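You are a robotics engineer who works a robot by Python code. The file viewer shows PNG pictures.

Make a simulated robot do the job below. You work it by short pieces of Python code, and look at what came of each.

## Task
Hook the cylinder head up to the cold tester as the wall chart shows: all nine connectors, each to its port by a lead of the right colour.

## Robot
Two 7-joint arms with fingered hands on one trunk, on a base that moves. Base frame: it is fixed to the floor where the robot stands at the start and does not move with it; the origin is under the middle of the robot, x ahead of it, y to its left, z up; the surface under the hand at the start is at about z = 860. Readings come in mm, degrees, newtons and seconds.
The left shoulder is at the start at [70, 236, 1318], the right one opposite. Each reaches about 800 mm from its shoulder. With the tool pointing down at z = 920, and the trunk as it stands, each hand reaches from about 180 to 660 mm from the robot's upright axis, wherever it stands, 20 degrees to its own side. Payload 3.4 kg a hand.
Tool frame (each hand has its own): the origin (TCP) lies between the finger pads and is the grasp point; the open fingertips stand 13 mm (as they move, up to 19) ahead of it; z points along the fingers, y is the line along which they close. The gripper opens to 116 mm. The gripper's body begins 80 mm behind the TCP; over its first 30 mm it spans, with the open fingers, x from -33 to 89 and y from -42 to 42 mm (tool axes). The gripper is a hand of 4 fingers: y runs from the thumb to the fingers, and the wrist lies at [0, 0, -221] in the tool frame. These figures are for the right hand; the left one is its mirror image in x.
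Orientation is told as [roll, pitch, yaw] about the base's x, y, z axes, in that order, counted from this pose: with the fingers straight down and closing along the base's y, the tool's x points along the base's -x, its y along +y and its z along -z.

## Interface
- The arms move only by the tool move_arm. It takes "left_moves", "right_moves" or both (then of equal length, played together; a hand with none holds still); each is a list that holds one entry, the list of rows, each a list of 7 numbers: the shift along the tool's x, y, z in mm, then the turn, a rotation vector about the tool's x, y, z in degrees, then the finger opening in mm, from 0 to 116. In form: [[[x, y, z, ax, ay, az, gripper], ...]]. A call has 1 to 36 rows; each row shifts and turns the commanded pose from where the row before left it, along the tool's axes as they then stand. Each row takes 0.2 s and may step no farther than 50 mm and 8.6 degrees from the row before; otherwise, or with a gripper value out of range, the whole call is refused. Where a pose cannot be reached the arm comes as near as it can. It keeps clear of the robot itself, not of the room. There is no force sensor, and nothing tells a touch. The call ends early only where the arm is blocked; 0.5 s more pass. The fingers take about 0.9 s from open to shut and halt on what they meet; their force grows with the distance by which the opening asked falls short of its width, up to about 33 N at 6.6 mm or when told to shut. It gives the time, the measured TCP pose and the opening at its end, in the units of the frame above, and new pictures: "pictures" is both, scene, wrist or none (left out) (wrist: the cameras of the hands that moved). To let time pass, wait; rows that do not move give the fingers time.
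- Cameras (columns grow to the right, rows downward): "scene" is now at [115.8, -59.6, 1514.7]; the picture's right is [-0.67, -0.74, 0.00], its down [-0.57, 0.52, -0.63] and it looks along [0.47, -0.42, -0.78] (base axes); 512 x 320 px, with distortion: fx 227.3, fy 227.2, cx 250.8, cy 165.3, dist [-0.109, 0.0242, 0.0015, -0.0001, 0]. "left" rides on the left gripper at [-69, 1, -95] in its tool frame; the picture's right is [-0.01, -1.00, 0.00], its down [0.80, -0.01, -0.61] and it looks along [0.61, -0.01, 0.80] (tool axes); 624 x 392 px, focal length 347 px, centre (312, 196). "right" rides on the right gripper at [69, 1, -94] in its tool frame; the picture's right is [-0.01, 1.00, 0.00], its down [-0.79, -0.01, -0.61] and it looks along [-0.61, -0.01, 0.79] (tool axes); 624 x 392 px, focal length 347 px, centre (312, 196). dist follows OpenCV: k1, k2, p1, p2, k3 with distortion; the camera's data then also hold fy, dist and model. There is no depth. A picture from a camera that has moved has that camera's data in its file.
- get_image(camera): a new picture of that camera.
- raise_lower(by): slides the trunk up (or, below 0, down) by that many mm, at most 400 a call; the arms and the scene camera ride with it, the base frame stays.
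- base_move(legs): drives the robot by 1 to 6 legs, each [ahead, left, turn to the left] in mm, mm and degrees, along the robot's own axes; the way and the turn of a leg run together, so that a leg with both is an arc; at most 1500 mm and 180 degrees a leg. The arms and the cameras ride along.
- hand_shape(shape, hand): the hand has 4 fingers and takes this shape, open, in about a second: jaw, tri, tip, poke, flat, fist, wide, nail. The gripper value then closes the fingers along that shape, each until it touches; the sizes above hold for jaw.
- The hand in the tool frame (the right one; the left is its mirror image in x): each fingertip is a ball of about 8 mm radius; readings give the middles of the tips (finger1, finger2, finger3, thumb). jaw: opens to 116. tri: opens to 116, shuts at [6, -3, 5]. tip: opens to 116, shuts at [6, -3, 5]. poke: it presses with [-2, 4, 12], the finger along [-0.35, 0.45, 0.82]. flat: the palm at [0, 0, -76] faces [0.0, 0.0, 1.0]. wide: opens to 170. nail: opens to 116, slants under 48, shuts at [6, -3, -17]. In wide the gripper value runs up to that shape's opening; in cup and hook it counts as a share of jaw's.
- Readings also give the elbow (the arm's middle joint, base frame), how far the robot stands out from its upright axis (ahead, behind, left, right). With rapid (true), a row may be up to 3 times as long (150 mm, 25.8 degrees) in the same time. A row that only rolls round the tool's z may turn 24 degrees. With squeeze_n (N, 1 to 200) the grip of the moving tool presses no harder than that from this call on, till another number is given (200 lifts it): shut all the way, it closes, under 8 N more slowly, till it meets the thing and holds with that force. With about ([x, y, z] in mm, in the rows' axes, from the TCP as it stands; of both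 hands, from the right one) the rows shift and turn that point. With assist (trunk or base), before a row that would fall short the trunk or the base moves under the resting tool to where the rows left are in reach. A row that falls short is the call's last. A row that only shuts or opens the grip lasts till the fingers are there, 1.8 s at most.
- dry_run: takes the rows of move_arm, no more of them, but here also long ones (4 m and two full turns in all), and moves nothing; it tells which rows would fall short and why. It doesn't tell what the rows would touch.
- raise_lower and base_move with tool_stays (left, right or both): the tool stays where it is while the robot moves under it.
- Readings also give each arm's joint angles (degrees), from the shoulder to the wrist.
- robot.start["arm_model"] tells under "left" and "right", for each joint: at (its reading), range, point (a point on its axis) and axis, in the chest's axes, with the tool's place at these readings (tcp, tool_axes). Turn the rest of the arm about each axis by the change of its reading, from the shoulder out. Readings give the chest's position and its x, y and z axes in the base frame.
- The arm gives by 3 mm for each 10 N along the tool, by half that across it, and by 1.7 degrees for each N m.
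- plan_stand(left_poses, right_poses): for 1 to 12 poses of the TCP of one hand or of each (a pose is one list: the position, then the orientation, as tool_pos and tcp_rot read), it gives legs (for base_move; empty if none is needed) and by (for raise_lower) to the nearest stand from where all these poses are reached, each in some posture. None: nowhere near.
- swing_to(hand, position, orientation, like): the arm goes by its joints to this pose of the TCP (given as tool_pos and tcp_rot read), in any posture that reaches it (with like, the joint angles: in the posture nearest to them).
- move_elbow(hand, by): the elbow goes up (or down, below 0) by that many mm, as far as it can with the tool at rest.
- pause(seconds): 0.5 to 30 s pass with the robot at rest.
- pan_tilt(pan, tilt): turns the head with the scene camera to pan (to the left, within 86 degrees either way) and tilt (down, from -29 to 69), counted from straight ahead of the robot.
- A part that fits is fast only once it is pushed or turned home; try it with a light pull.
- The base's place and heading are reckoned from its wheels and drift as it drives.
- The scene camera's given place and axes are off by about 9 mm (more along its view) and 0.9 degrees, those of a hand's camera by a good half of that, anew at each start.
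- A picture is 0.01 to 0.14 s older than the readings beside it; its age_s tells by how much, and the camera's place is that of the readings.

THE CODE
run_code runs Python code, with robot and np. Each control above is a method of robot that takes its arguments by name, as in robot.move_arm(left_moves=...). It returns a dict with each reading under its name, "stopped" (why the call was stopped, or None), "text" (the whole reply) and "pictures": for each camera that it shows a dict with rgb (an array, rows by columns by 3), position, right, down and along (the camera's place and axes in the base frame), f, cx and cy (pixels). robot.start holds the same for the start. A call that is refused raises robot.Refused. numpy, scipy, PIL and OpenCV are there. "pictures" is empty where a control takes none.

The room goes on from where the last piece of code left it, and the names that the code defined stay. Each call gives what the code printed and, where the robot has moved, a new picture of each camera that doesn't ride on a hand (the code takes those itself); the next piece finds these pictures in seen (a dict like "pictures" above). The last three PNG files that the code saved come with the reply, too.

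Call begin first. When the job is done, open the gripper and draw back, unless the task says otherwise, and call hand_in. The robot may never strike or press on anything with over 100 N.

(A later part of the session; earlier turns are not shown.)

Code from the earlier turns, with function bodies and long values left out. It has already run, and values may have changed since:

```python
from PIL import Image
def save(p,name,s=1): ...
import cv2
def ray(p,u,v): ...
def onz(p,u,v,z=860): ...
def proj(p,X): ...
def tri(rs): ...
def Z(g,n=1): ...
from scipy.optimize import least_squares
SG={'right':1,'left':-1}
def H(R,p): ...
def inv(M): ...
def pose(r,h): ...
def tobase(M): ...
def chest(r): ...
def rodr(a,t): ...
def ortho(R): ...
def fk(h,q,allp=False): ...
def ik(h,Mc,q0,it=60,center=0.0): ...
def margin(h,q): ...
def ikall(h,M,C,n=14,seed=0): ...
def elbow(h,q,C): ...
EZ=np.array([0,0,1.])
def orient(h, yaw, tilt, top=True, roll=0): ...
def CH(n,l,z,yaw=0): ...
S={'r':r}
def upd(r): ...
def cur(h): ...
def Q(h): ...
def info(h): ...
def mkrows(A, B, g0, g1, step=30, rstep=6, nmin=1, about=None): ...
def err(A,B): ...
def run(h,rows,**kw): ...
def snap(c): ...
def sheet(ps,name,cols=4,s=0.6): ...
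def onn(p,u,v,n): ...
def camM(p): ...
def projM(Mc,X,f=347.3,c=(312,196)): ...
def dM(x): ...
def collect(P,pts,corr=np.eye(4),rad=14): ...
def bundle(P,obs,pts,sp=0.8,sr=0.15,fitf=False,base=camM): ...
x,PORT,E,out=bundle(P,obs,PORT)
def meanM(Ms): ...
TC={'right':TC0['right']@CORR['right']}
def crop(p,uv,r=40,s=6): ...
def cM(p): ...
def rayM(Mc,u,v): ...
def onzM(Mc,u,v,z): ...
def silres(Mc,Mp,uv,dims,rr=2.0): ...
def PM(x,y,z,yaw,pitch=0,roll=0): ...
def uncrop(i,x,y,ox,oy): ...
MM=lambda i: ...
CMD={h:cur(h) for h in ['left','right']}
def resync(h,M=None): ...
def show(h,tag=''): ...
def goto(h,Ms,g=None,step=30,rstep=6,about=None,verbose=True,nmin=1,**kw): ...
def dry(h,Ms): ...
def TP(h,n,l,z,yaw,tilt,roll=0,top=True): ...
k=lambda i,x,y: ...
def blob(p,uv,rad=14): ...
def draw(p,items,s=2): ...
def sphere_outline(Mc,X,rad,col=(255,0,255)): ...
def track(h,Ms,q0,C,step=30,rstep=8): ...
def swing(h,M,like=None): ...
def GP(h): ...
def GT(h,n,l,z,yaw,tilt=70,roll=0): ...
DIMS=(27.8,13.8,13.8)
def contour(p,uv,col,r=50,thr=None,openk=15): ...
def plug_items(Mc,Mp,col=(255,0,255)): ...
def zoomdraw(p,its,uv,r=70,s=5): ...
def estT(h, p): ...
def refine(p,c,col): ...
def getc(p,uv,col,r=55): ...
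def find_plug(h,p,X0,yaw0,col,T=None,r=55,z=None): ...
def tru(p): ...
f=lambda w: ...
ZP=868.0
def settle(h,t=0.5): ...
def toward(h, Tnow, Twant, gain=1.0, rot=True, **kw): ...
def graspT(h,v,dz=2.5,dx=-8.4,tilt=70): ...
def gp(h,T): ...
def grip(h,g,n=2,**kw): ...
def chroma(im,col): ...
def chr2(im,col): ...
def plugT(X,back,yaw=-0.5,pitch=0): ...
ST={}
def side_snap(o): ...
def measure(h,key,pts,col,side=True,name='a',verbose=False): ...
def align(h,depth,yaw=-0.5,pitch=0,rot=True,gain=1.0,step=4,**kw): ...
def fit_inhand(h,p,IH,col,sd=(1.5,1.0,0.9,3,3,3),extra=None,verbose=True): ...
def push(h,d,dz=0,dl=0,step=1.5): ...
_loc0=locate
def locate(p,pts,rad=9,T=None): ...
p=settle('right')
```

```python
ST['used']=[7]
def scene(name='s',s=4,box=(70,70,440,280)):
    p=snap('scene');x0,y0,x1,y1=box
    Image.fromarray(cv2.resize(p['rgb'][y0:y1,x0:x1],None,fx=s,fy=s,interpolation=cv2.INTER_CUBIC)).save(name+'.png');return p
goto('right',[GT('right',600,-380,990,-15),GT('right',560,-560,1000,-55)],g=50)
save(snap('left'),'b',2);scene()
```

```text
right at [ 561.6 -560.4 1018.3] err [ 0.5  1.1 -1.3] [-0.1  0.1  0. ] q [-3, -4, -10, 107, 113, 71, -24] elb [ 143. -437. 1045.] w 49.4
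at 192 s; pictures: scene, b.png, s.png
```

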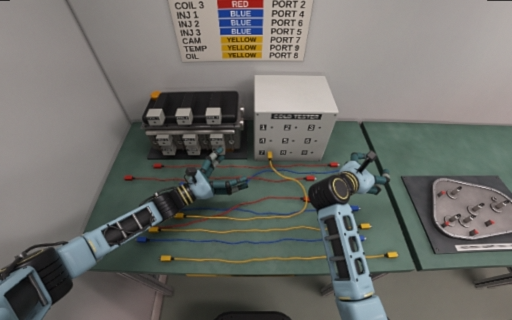

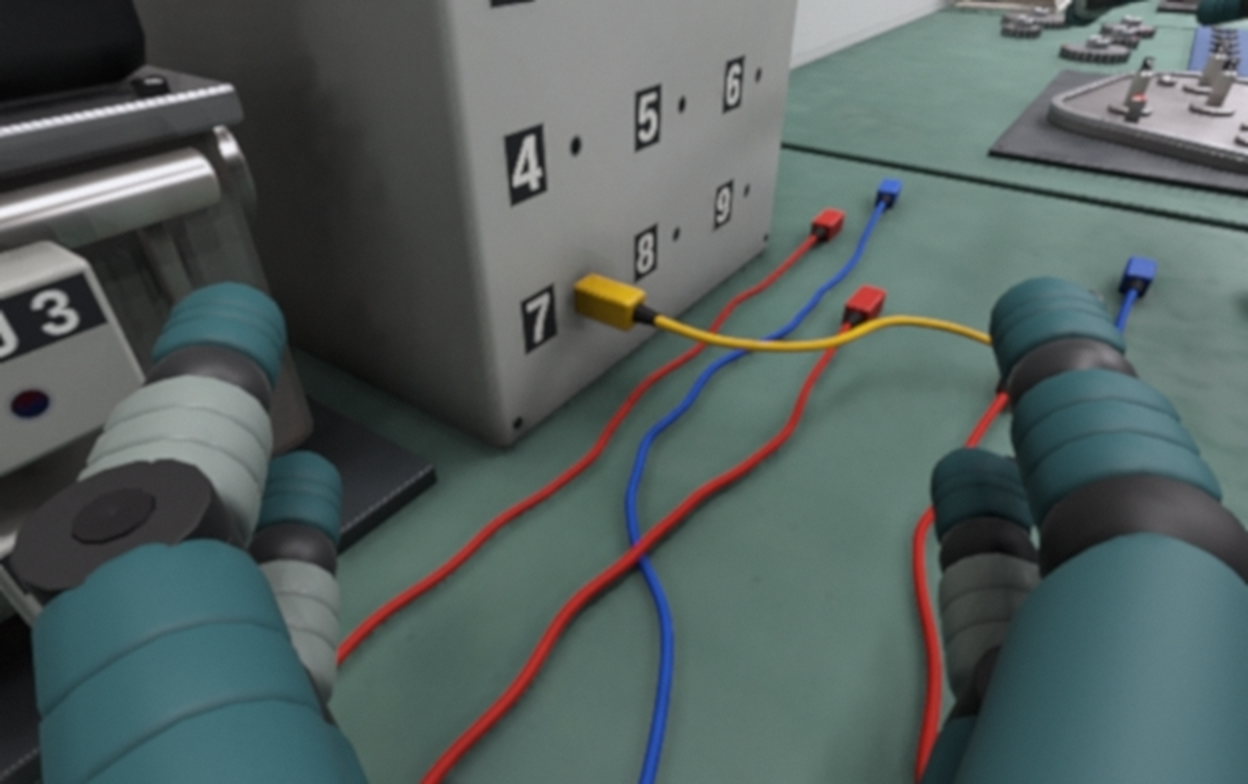

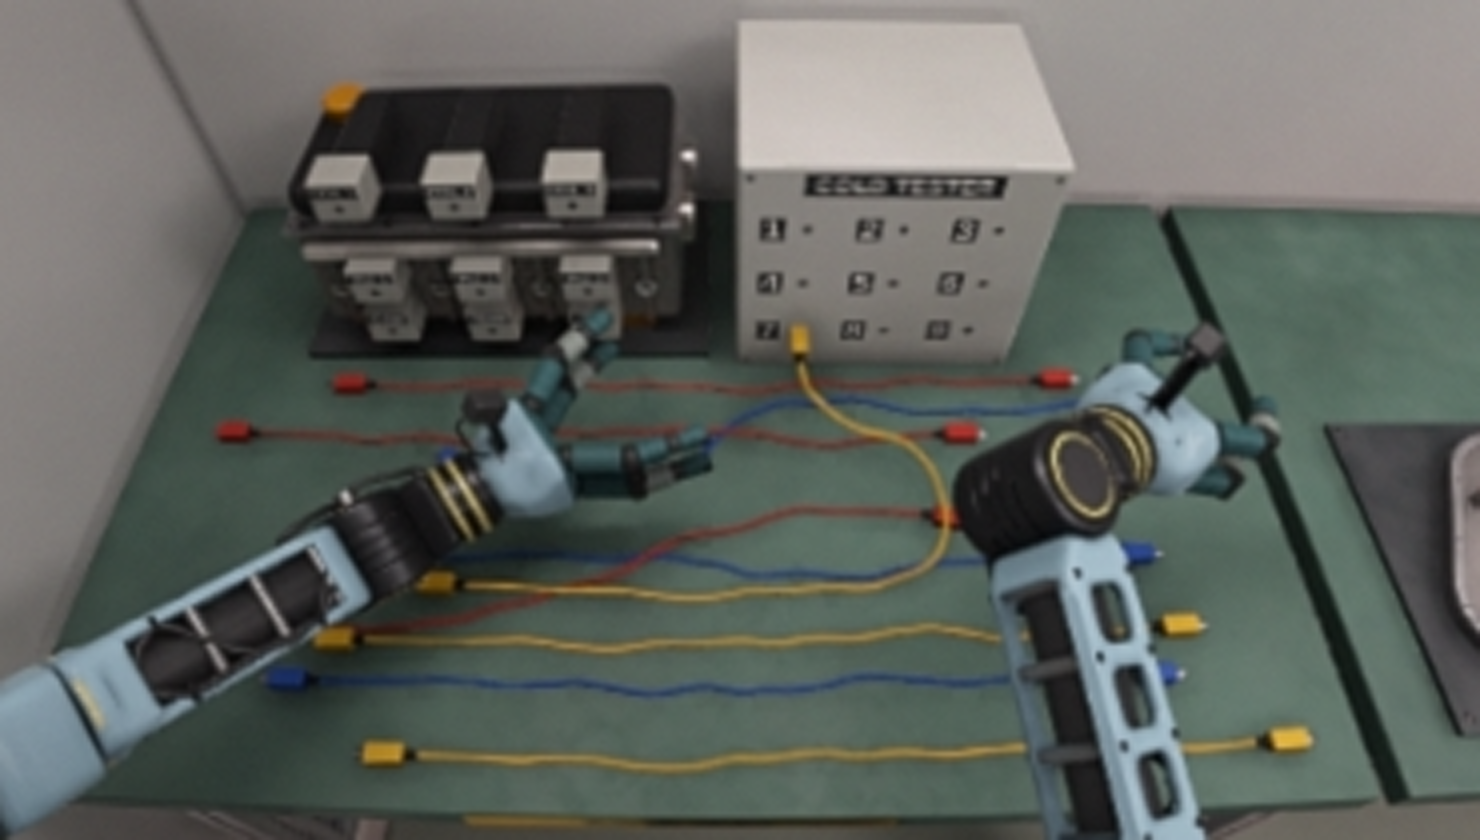

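```python
goto('left',[TP('left',600,-120,1060,-35,75),TP('left',630,-20,1140,0,60)])
def GP2(h,pair): return np.array([19.*SG[h]*pair,0,4.])
def GT2(h,n,l,z,yaw,tilt,pair=-1,roll=0):
    R=orient(h,yaw,tilt,True,roll);return H(R,np.array([n,l,z])-R@GP2(h,pair))
C=chest(S['r']);print(C[:3,3])
for dz in (0,-70):
  C2=H(np.eye(3),[0,0,dz])@C
  for nm,M in dict(r2=GT2('right',636,-430,870,-90,12),r3=GT2('right',550,-412,870,-90,12),b1=GT2('right',680,-610,870,-90,12),r1=GT2('right',700,-530,870,-90,-10,1)).items():
    print(dz,nm,track('right',[M],Q('right'),C2))
print(dry('right',[GT2('right',560,-450,950,-90,12),GT2('right',550,-412,870,-90,12),GT2('right',636,-430,870,-90,12)]))
ps=scene()
```

```text
left at [ 630.7  -22.8 1140.2] err [ 0.7 -2.8  0.2] [-0.1  0.2  0.1] q [22, 37, -27, 126, 8, -76, 132] elb [ 236.  165. 1118.] w 116.2
[  64.  -224.8 1319. ]
0 r2 [([48, -21, 40, 44, 125, 79, -7], -1, [341, -379, 1161])]
0 r3 [([20, -21, 10, 79, 145, 95, -7], -1, [246, -366, 1088])]
0 b1 [([63, -1, 75, 25, 104, 68, -21], -1, [378, -482, 1202])]
0 r1 [([67, 6, 89, 4, 107, 70, -15], -1, [379, -518, 1217])]
-70 r2 [([45, -21, 26, 58, 135, 94, -10], -1, [334, -373, 1085])]
-70 r3 [([22, -21, 6, 89, 144, 107, -10], -1, [254, -365, 1023])]
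-70 b1 [([72, 5, 74, 14, 100, 73, -16], -1, [390, -511, 1174])]
-70 r1 [([75, -7, 92, 30, 104, 79, -26], -1, [396, -455, 1177])]
every row is in reach
at 195 s; pictures: scene, s.png
```

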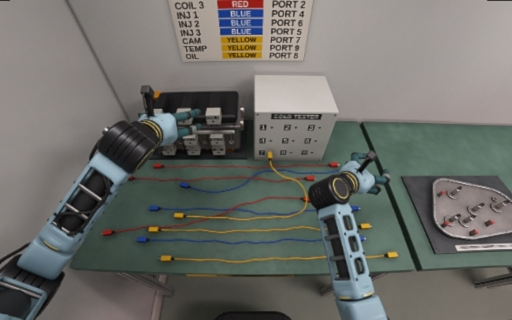

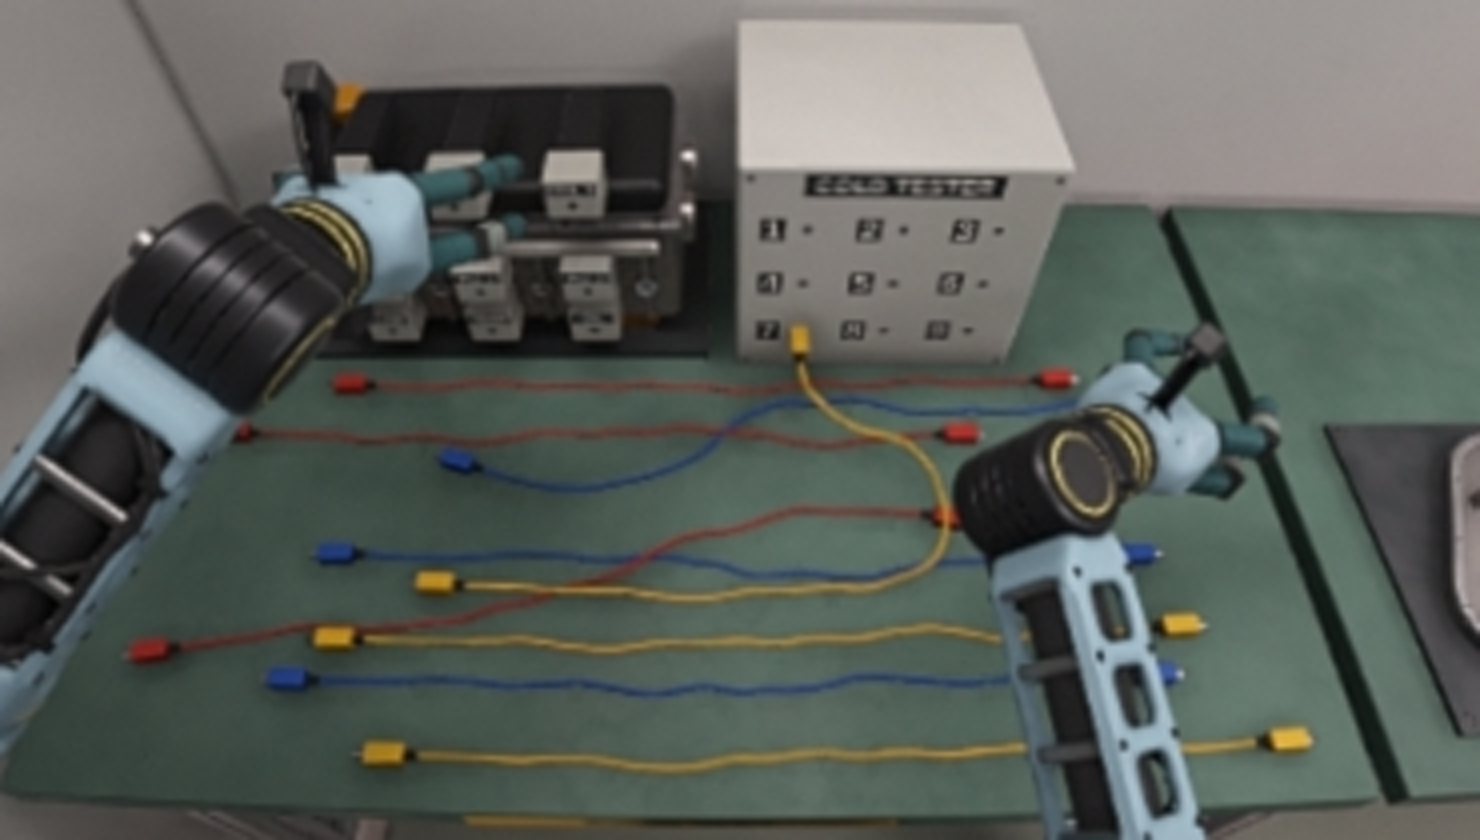

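```python
goto('right',[GT2('right',560,-480,960,-85,35),GT2('right',550,-415,915,-90,15)],g=40)
p=settle('right');v,im=find_plug('right',p,[550,-408],-90,'r',T=p['T']);save(p,'a',2);Image.fromarray(im).save('b.png')
```

```text
right at [ 550.8 -431.7  922.5] err [ 0.8  0.6 -1.3] [0.1 0.2 0. ] q [21, -11, -5, 85, 156, 107, 1] elb [ 253. -409. 1078.] w 39.6
plug [551.15, -406.88, 868.0, -102.11] swell -0.23 med res 0.09 n 103 outl 35
at 198 s; pictures: scene, a.png, b.png
```

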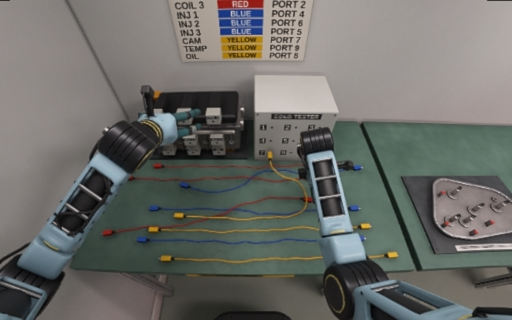

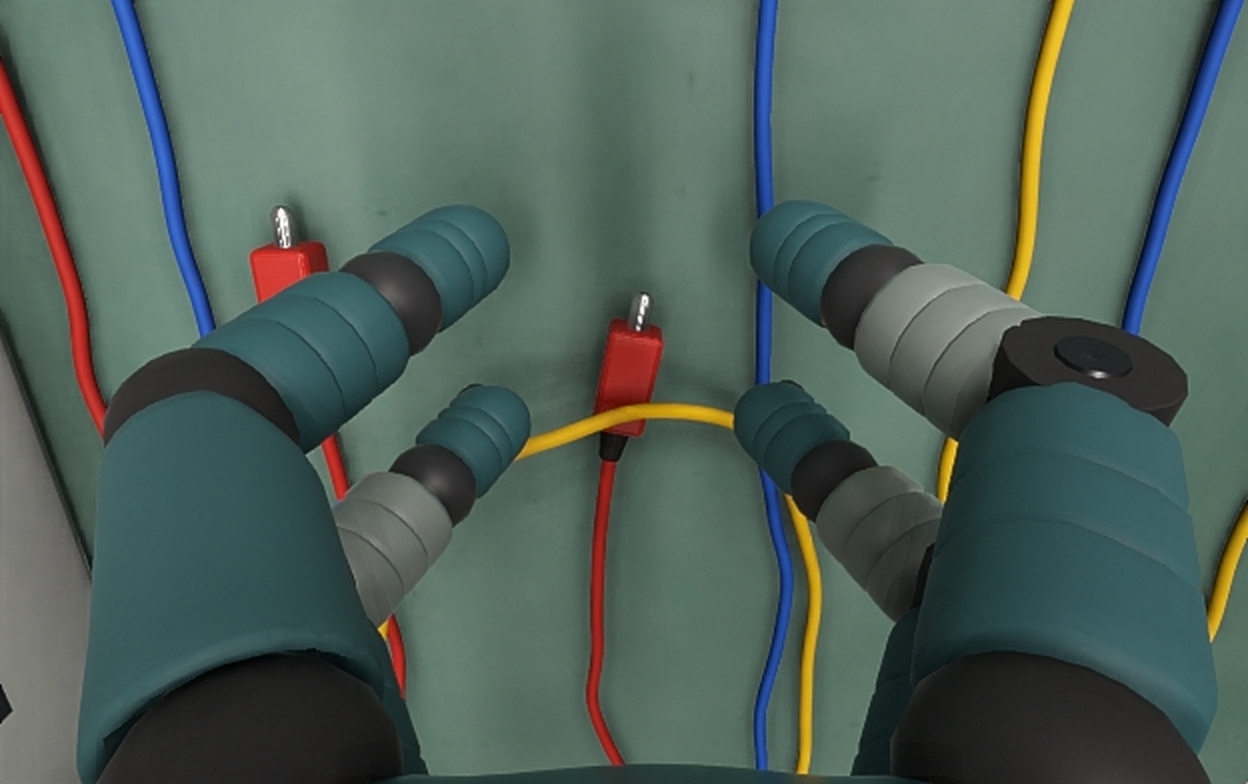

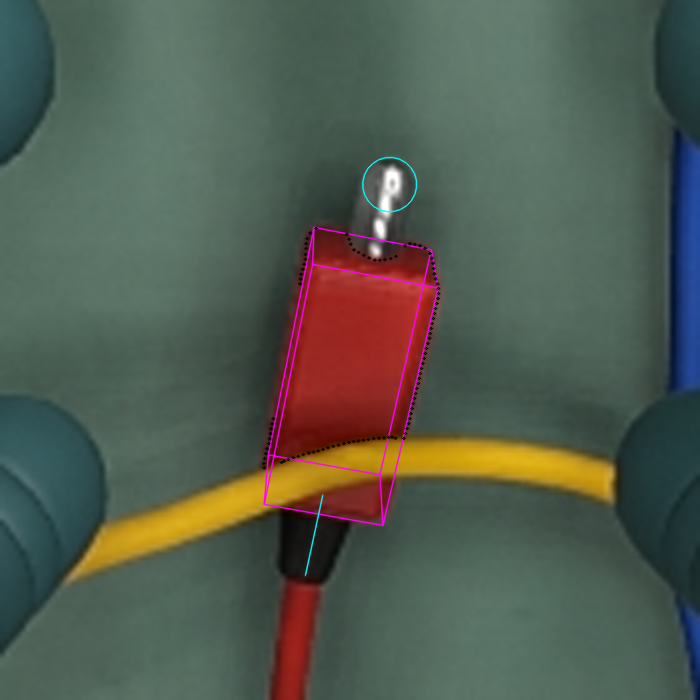

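```python
def grasp2(h,v,dx,dz,tilt,pair=-1):
    a=np.array([np.cos(np.radians(v[3])),np.sin(np.radians(v[3])),0]);c=v[:3]+a*dx+EZ*dz
    return GT2(h,*c,v[3],tilt,pair)
def descend(h,v,col,dx,tilt,pair=-1,g=26,dz=2.5,hi=(20,9)):
    fn=(lambda v,z:graspT(h,v,z,dx,tilt)) if tilt>55 else (lambda v,z:grasp2(h,v,dx,z,tilt,pair))
    p=settle(h,0.5)
    for z in list(hi)+[dz]:
        toward(h,p['T'],fn(v,z),g=g,step=10 if z>dz else 4,verbose=False)
        p=settle(h);v2,im=find_plug(h,p,v,v[3],col,T=p['T'])
        if np.linalg.norm(v2[:2]-v[:2])<5 and abs(v2[3]-v[3])<10: v=v2
        else: print('plug fit jumped',v2)
    e=gp(h,fn(v,dz))-gp(h,p['T']);print('left over',e)
    if np.linalg.norm(e)>1.1:
        toward(h,p['T'],fn(v,dz),step=4,rot=False,verbose=False);p=settle(h);v2,im=find_plug(h,p,v,v[3],col,T=p['T'])
        if np.linalg.norm(v2[:2]-v[:2])<5 and abs(v2[3]-v[3])<10: v=v2
        print('left over',gp(h,fn(v,dz))-gp(h,p['T']))
    show(h);return v,p
v,p=descend('right',v,'r',7,10)
grip('right',17);grip('right',9);p2=settle('right')
sheet([crop(q,(316,190),(110,110),3) for q in (p,p2)],'a',2,1)
```

```text
plug [552.64, -405.55, 868.0, -102.04] swell -0.16 med res 0.21 n 86 outl 39
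plug [558.16, -413.73, 868.0, -72.77] swell 0.02 med res 0.19 n 54 outl 15
plug fit jumped [ 558.2 -413.7  868.   -72.8]
plug [556.75, -412.91, 868.0, -71.76] swell 0.44 med res 0.24 n 69 outl 24
plug fit jumped [ 556.8 -412.9  868.   -71.8]
left over [ 1.2 -0.5 -0.6]
plug [551.61, -404.19, 868.0, -102.51] swell -0.21 med res 0.23 n 100 outl 44
left over [-0.5  0.2 -0.2]
 right at [ 548.  -430.   877.6] err [ 0.4  0.6 -0.8] [-0.   0.1 -0. ] q [20, -10, -1, 79, 161, 102, 13] elb [ 249. -413. 1078.] w 26.4
grip 17 17.0 [[18.8, 16.4, 3.4], [-18.9, 17.2, 5.1], [-18.8, -17.5, 4.7], [18.7, -15.9, 5.5]]
grip 9 13.2 [[19.3, 3.4, 0.3], [-19.3, 12.3, 3.1], [-18.8, -12.1, 2.4], [19.4, -7.0, 0.8]]
at 211 s; pictures: scene, a.png
```

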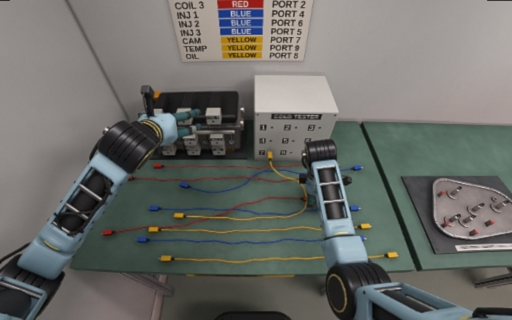

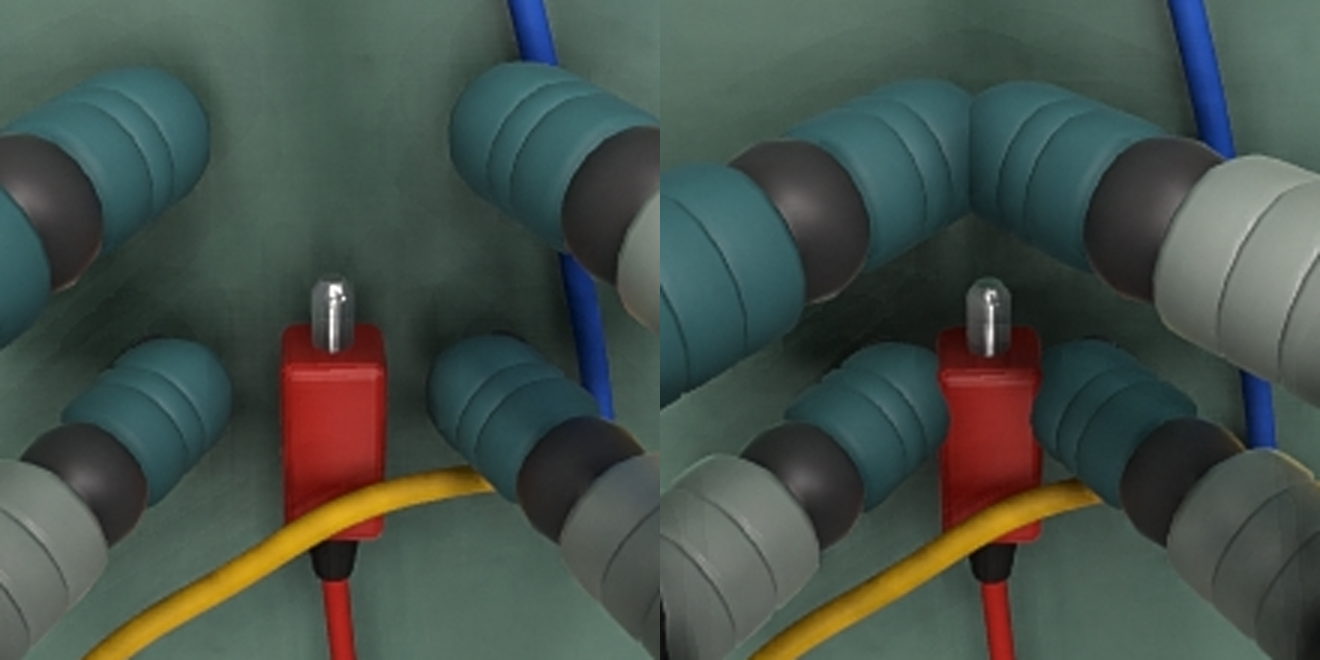

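```python
def contour(p,uv,col,r=50,thr=None,openk=15):
    s=4;im=crop(p,uv,r,s);c=chroma(im,col)
    if thr is None: thr={'r':0.15,'b':0.13,'y':0.17}[col]
    m=(c>thr).astype(np.uint8)
    if openk: m=cv2.morphologyEx(m,cv2.MORPH_OPEN,cv2.getStructuringElement(cv2.MORPH_ELLIPSE,(openk,openk)))
    n,lab,st,cen=cv2.connectedComponentsWithStats(m)
    if n<2: return None
    dt=cv2.distanceTransform(m,cv2.DIST_L2,3);yy,xx=np.mgrid[:m.shape[0],:m.shape[1]]
    j=np.argmax((dt-0.12*np.hypot(xx-r*s,yy-r*s)-1e3*(m==0)).ravel());i=lab.ravel()[j]
    mm=(lab==i).astype(np.uint8)
    kk=int(dt.ravel()[j]*0.9)|1
    core=cv2.morphologyEx(mm,cv2.MORPH_OPEN,cv2.getStructuringElement(cv2.MORPH_ELLIPSE,(kk,kk)))
    n2,lab2,st2,cen2=cv2.connectedComponentsWithStats(core);i2=lab2.ravel()[j]
    near=cv2.dilate((lab2==i2).astype(np.uint8),np.ones((13,13),np.uint8))
    cs=max(cv2.findContours(mm,cv2.RETR_EXTERNAL,cv2.CHAIN_APPROX_NONE)[0],key=len)[:,0,:][::4]
    outside=(cv2.dilate(mm,np.ones((13,13),np.uint8))==0).astype(np.float32)
    ob=cv2.blur(im.astype(np.float32)*outside[...,None],(21,21))/(cv2.blur(outside,(21,21))+1e-6)[...,None]
    o=ob[cs[:,1],cs[:,0]];g=o.mean(1)
    teal=(o[:,0]<0.72*o[:,2])&((o[:,2]>0.9*o[:,1]))
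    green=(o[:,1]>1.13*o[:,0])&(o[:,1]>1.06*o[:,2])
    other=(o[:,0]>1.6*o[:,2])|(o[:,2]>1.4*o[:,1])
    keep=((g>48)|(green&(g>22)))&~teal&~other&(cs.min(1)>2)&(cs.max(1)<2*r*s-3)&(near[cs[:,1],cs[:,0]]>0)
    off=np.array([int(round(uv[0]))-r,int(round(uv[1]))-r])
    S['cen']=(np.array(cen2[i2])+.5)/s+off
    return (cs[keep]+0.5)/s+off
def find_plug(h,p,X0,yaw0,col,T=None,r=55,z=None,wide=25):
    T=p['T'] if T is None else T;Mc=T@TC[h];z=ZP if z is None else z
    c=getc(p,projM(Mc,[X0[0],X0[1],z])[0],col,r);uv=S['cen'];X=onzM(Mc,*uv,z)
    f=lambda v:np.r_[(silres(Mc,PM(v[0],v[1],z,v[2]),c,DIMS)-v[3])/0.3,v[3]/0.1]
    st=[[X[0],X[1],yaw0+d,0] for d in(-wide,0,wide)]+[[X0[0],X0[1],yaw0,0]]
    s=min([least_squares(f,x0,loss='cauchy',f_scale=1,jac='3-point') for x0 in st],key=lambda s:s.cost)
    v=np.array([s.x[0],s.x[1],z,yaw0+(s.x[2]-yaw0+90)%180-90]);rs=silres(Mc,PM(*v),c,DIMS)-s.x[3]
    print('plug',v.round(2).tolist(),'swell',s.x[3].round(2),'med res',np.median(np.abs(rs)).round(2),'n',len(c),'outl',int((np.abs(rs)>0.6).sum()))
    return v,zoomdraw(p,plug_items(Mc,PM(*v))+[('c',q,0.2,(0,0,0)) for q in c],uv)
def up(h,d,**kw): return goto(h,H(np.eye(3),[0,0,d])@CMD[h],**kw)
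zc=gp('right',CMD['right'])[2];print(zc)
up('right',4,step=3,verbose=False)
goto('right',[GT('right',556,-470,zc+4,-92,15),GT('right',564,-520,zc+4,-88,20)],step=10)
up('right',-3.5,step=2,verbose=False);grip('right',26);up('right',45,step=15,g=30)
p=settle('right');vr3,im=find_plug('right',p,[564,-512],-88,'r')
goto('right',GT2('right',635,-435,920,-91,10),g=36)
p=settle('right');v,im2=find_plug('right',p,[636,-427],-91,'r');save(p,'a',2);sheet([im,im2],'b',2,1)
```

```text
870.2303638145834
 right at [ 565.5 -536.2  885.8] err [ 1.  -0.   0.4] [-0.1 -0.1 -0.3] q [22, -8, 9, 78, 150, 95, -11] elb [ 258. -430. 1077.] w 13.2
grip 26 25.4 [[18.5, 20.9, 5.2], [-18.8, 20.6, 4.2], [-19.0, -21.1, 3.5], [19.4, -20.9, 5.2]]
 right at [ 566.  -535.7  927.2] err [1.4 0.4 0.3] [-0.1 -0.2 -0.1] q [23, -11, 11, 84, 145, 100, -16] elb [ 263. -414. 1081.] w 29.7
plug [564.44, -513.44, 868.0, -84.68] swell -0.13 med res 0.05 n 141 outl 10
 right at [ 634.6 -452.2  926.8] err [-0.1  0.8 -0.4] [-0.1  0.   0.1] q [42, -15, 16, 57, 148, 95, -5] elb [ 328. -399. 1139.] w 35.3
plug [634.7, -427.68, 868.0, -91.11] swell -0.1 med res 0.04 n 130 outl 13
at 221 s; pictures: scene, a.png, b.png
```

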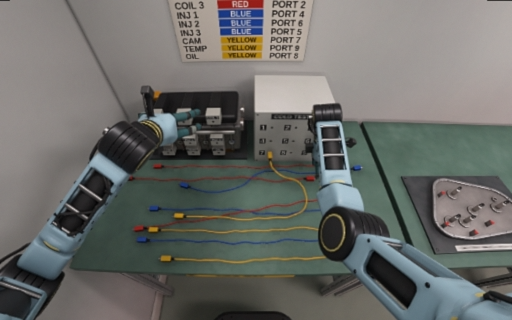

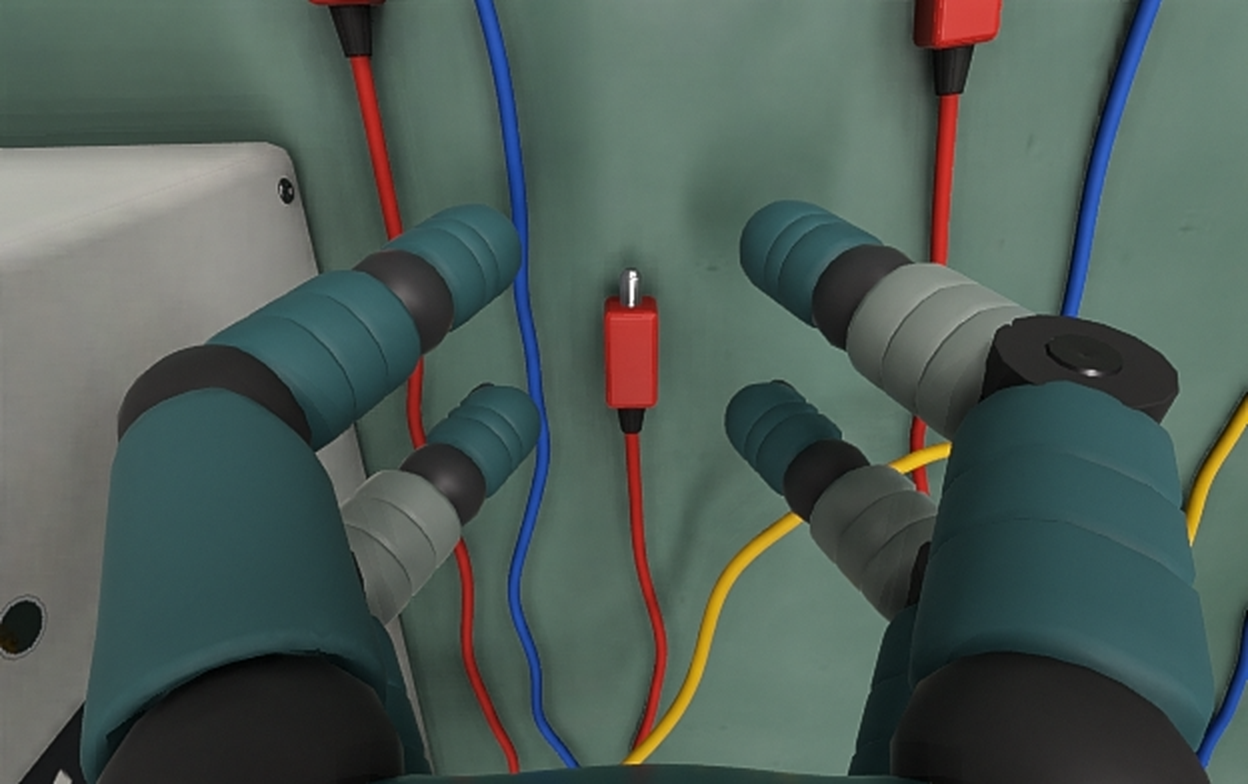

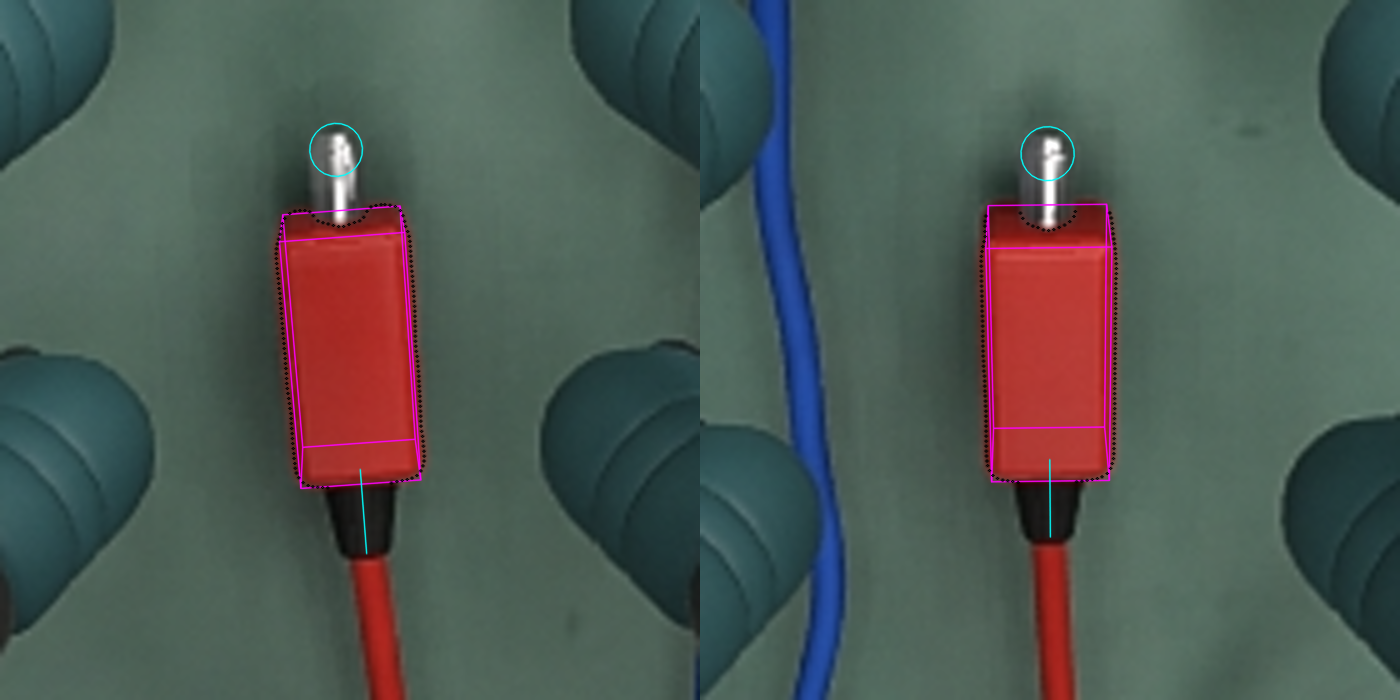

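```python
v,p=descend('right',v,'r',2,10)
grip('right',17);grip('right',9);p2=settle('right')
zc=gp('right',CMD['right'])[2]
up('right',4,step=3,verbose=False)
goto('right',[GT('right',622,-470,zc+4,-97,15),GT('right',612,-512,zc+4,-94,20)],step=10)
up('right',-3.5,step=2,verbose=False);grip('right',26);up('right',45,step=15,g=30)
p3=settle('right');vr2,im=find_plug('right',p3,[612,-512],-92,'r')
sheet([crop(q,(316,190),(110,110),2) for q in (p,p2,p3)],'a',3,1)
path=[GT('right',520,-560,960,-90,50),GT('right',457,-562,920,-90,70)]
print(dry('right',path+[GT('right',457,-562,870,-90,70)]))
goto('right',path,g=40)
p=settle('right');v,im=find_plug('right',p,[457,-570],-90,'y');save(p,'b',2);scene()
```

```text
plug [634.57, -427.9, 868.0, -91.31] swell -0.17 med res 0.04 n 151 outl 16
plug [634.9, -427.09, 868.0, -91.32] swell -0.2 med res 0.03 n 157 outl 16
plug [635.46, -427.85, 868.0, -91.43] swell -0.17 med res 0.04 n 158 outl 11
left over [-0.9  0.7 -0.1]
plug [634.82, -426.78, 868.0, -91.33] swell -0.16 med res 0.04 n 166 outl 17
left over [ 0.7 -0.5  0.1]
 right at [ 633.2 -446.1  879.7] err [-0.   0.8  2.3] [-0.1 -0.   0.3] q [42, -14, 18, 48, 148, 86, -1] elb [ 331. -401. 1142.] w 24.9
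grip 17 16.1 [[18.2, 16.6, 4.4], [-19.0, 17.2, 5.0], [-18.9, -16.8, 4.7], [19.1, -15.9, 5.4]]
grip 9 12.7 [[19.0, 2.8, -0.4], [-19.6, 11.9, 3.5], [-19.0, -11.3, 4.2], [19.0, -7.3, 1.6]]
 right at [ 610.7 -528.   883.9] err [-0.2  0.1 -0.5] [ 0.1 -0.1 -0.1] q [36, -10, 14, 58, 144, 90, -3] elb [ 311. -423. 1115.] w 12.6
grip 26 26.0 [[19.4, 21.4, 3.8], [-19.3, 22.7, 4.3], [-18.9, -22.8, 5.0], [19.1, -20.9, 4.5]]
 right at [ 611.9 -526.4  924.2] err [ 1.1  1.7 -1.7] [ 0.1 -0.2 -0. ] q [36, -11, 14, 65, 143, 96, -7] elb [ 310. -415. 1118.] w 30.3
plug [611.99, -508.5, 868.0, -94.37] swell -0.1 med res 0.03 n 145 outl 11
every row is in reach
 right at [ 455.8 -561.3  939.5] err [-1.2  2.5 -0.1] [-0.1 -0.2 -0.1] q [0, -6, -13, 87, 104, 102, 6] elb [ 162. -424. 1048.] w 39.7
plug [454.91, -569.75, 868.0, -89.49] swell -0.04 med res 0.04 n 128 outl 7
at 242 s; pictures: scene, a.png, b.png, s.png
```

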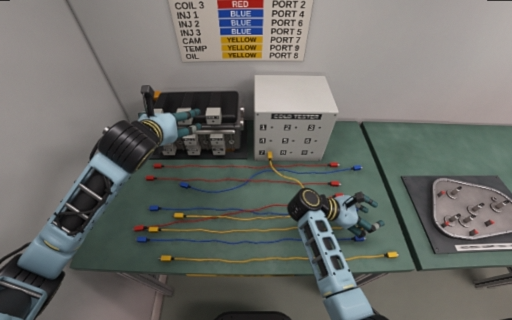

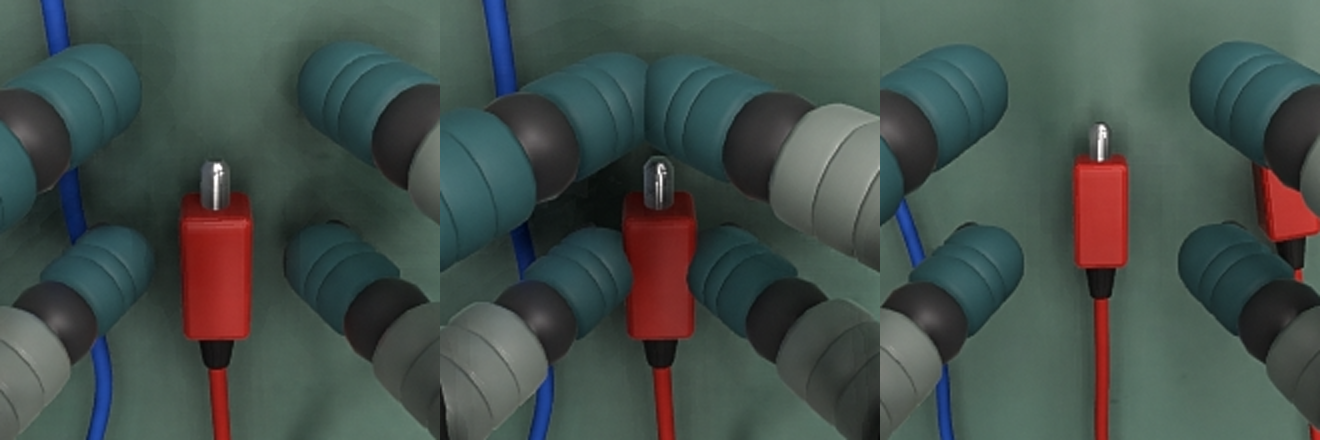

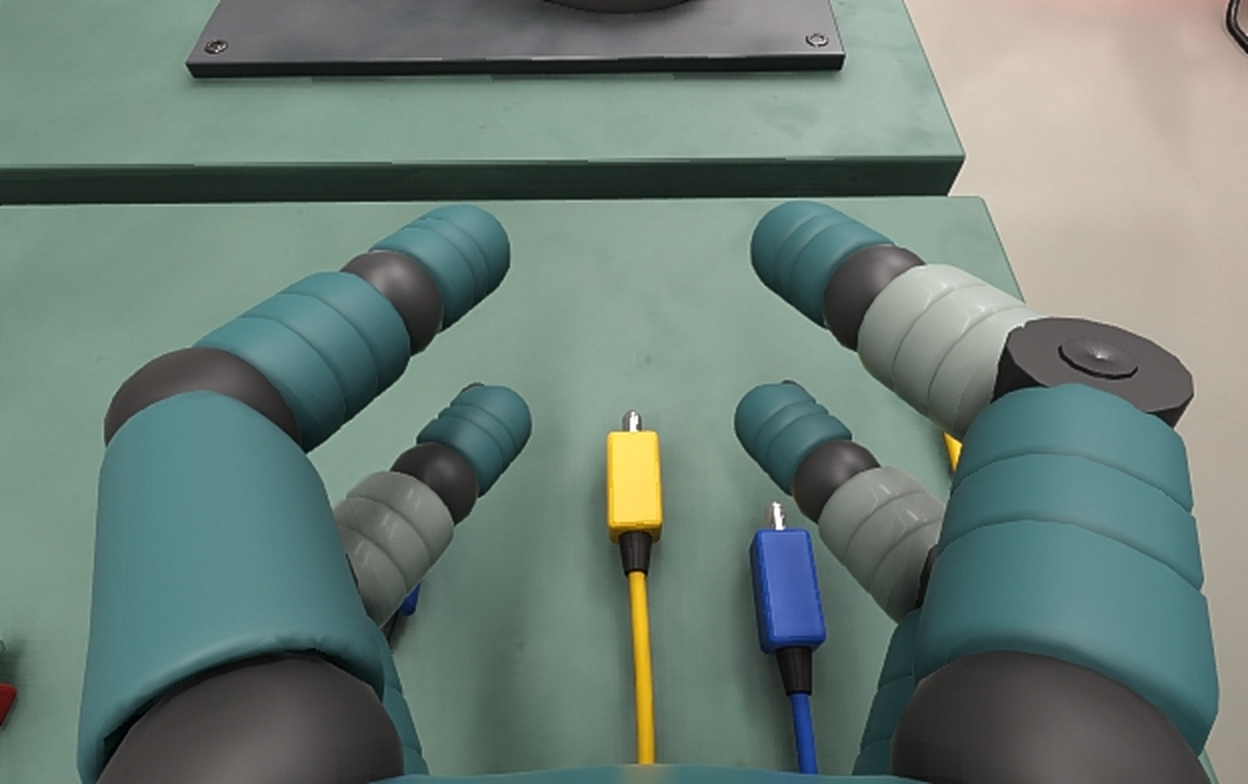

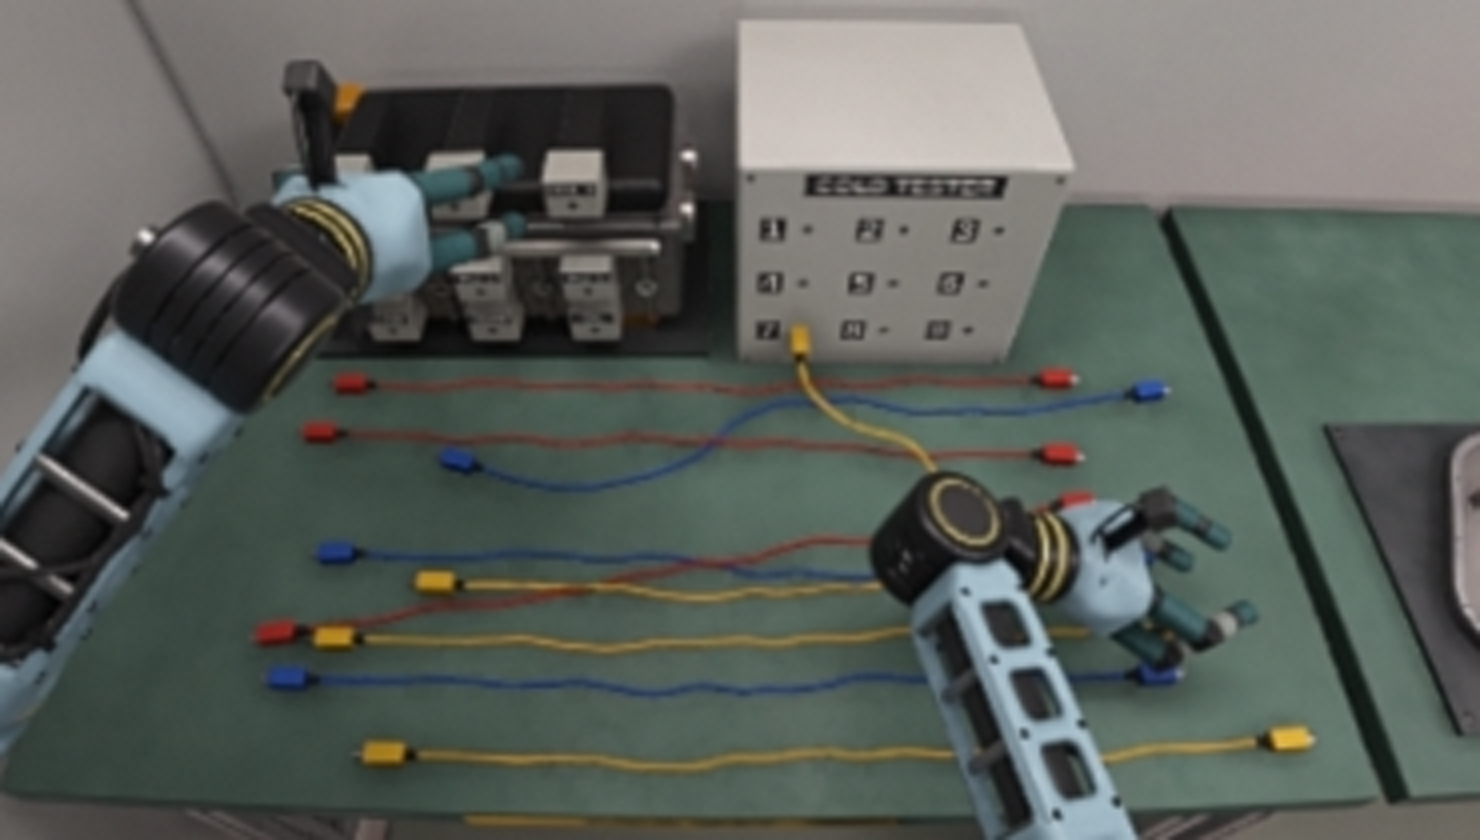

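```python
def steep_pick(h,v,col,dx=0,tilt=20,pair=-1,g=24,dz=3.0):
    v,p=descend(h,v,col,dx,tilt,pair,g,dz)
    grip(h,17);grip(h,9);p2=settle(h);S['zc_'+h]=gp(h,CMD[h])[2];S['pk']=[p,p2]
    return v
def set_down(h,g=26,rise=45):
    dz=S['zc_'+h]+0.5-gp(h,CMD[h])[2]
    up(h,dz,step=4,verbose=False);grip(h,g);up(h,rise,step=15,verbose=False)
goto('right',GT2('right',v[0],v[1],915,v[3],30),g=30)
v=steep_pick('right',v,'y',0,30)
zc=S['zc_right'];up('right',4,step=3,verbose=False)
goto('right',GT('right',468,-617,zc+4,-85,30),step=10)
set_down('right')
goto('right',GT('right',468,-608,915,-85,70),g=36)
p=settle('right');v,im=find_plug('right',p,[468,-617],-85,'y');save(p,'b',2)
sheet([crop(q,(316,190),(110,110),2) for q in S['pk']],'a',2,1);scene()
```

```text
right at [ 455.4 -581.9  927.8] err [ 0.3  2.3 -0.2] [ 0.2  0.2 -0.1] q [1, -11, 8, 110, 139, 100, -20] elb [ 162. -413. 1049.] w 30.6
 right at [ 454.  -584.5  898.9] err [-1.2  2.3 -2.7] [ 0.  -0.   0.1] q [0, -11, 9, 106, 140, 95, -18] elb [ 155. -412. 1049.] w 22.5
plug [455.89, -570.03, 868.0, -89.8] swell -0.19 med res 0.04 n 166 outl 0
plug [454.88, -569.62, 868.0, -89.62] swell -0.2 med res 0.06 n 173 outl 0
plug [454.96, -569.76, 868.0, -89.67] swell -0.14 med res 0.05 n 182 outl 0
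left over [ 0.3  0.  -0.6]
 right at [ 455.5 -584.7  884.7] err [-1.1  1.8  0.3] [ 0.1 -0.1 -0.2] q [-1, -11, 10, 103, 140, 93, -16] elb [ 155. -413. 1049.] w 22.5
grip 17 18.1 [[18.5, 16.1, 4.0], [-18.9, 16.9, 5.0], [-19.3, -16.9, 4.7], [18.7, -17.2, 4.2]]
grip 9 12.2 [[19.0, 2.9, -0.1], [-19.3, 11.0, 2.9], [-18.4, -12.0, 3.5], [19.1, -7.3, 1.2]]
 right at [ 469.3 -629.   887.3] err [ 0.1  1.9 -1.1] [-0.   0.2 -0.1] q [1, -5, 14, 102, 146, 90, -23] elb [ 164. -442. 1050.] w 12.1
grip 26 26.4 [[18.7, 19.9, 4.0], [-19.6, 21.8, 5.6], [-18.7, -20.3, 5.6], [19.2, -20.5, 3.7]]
 right at [ 468.1 -607.3  935. ] err [-0.1  2.5  0.4] [-0.2  0.  -0.2] q [-2, -6, -5, 90, 104, 90, 2] elb [ 149. -430. 1044.] w 36.3
plug [467.57, -615.05, 868.0, -84.97] swell -0.03 med res 0.04 n 129 outl 1
at 260 s; pictures: scene, b.png, a.png, s.png
```

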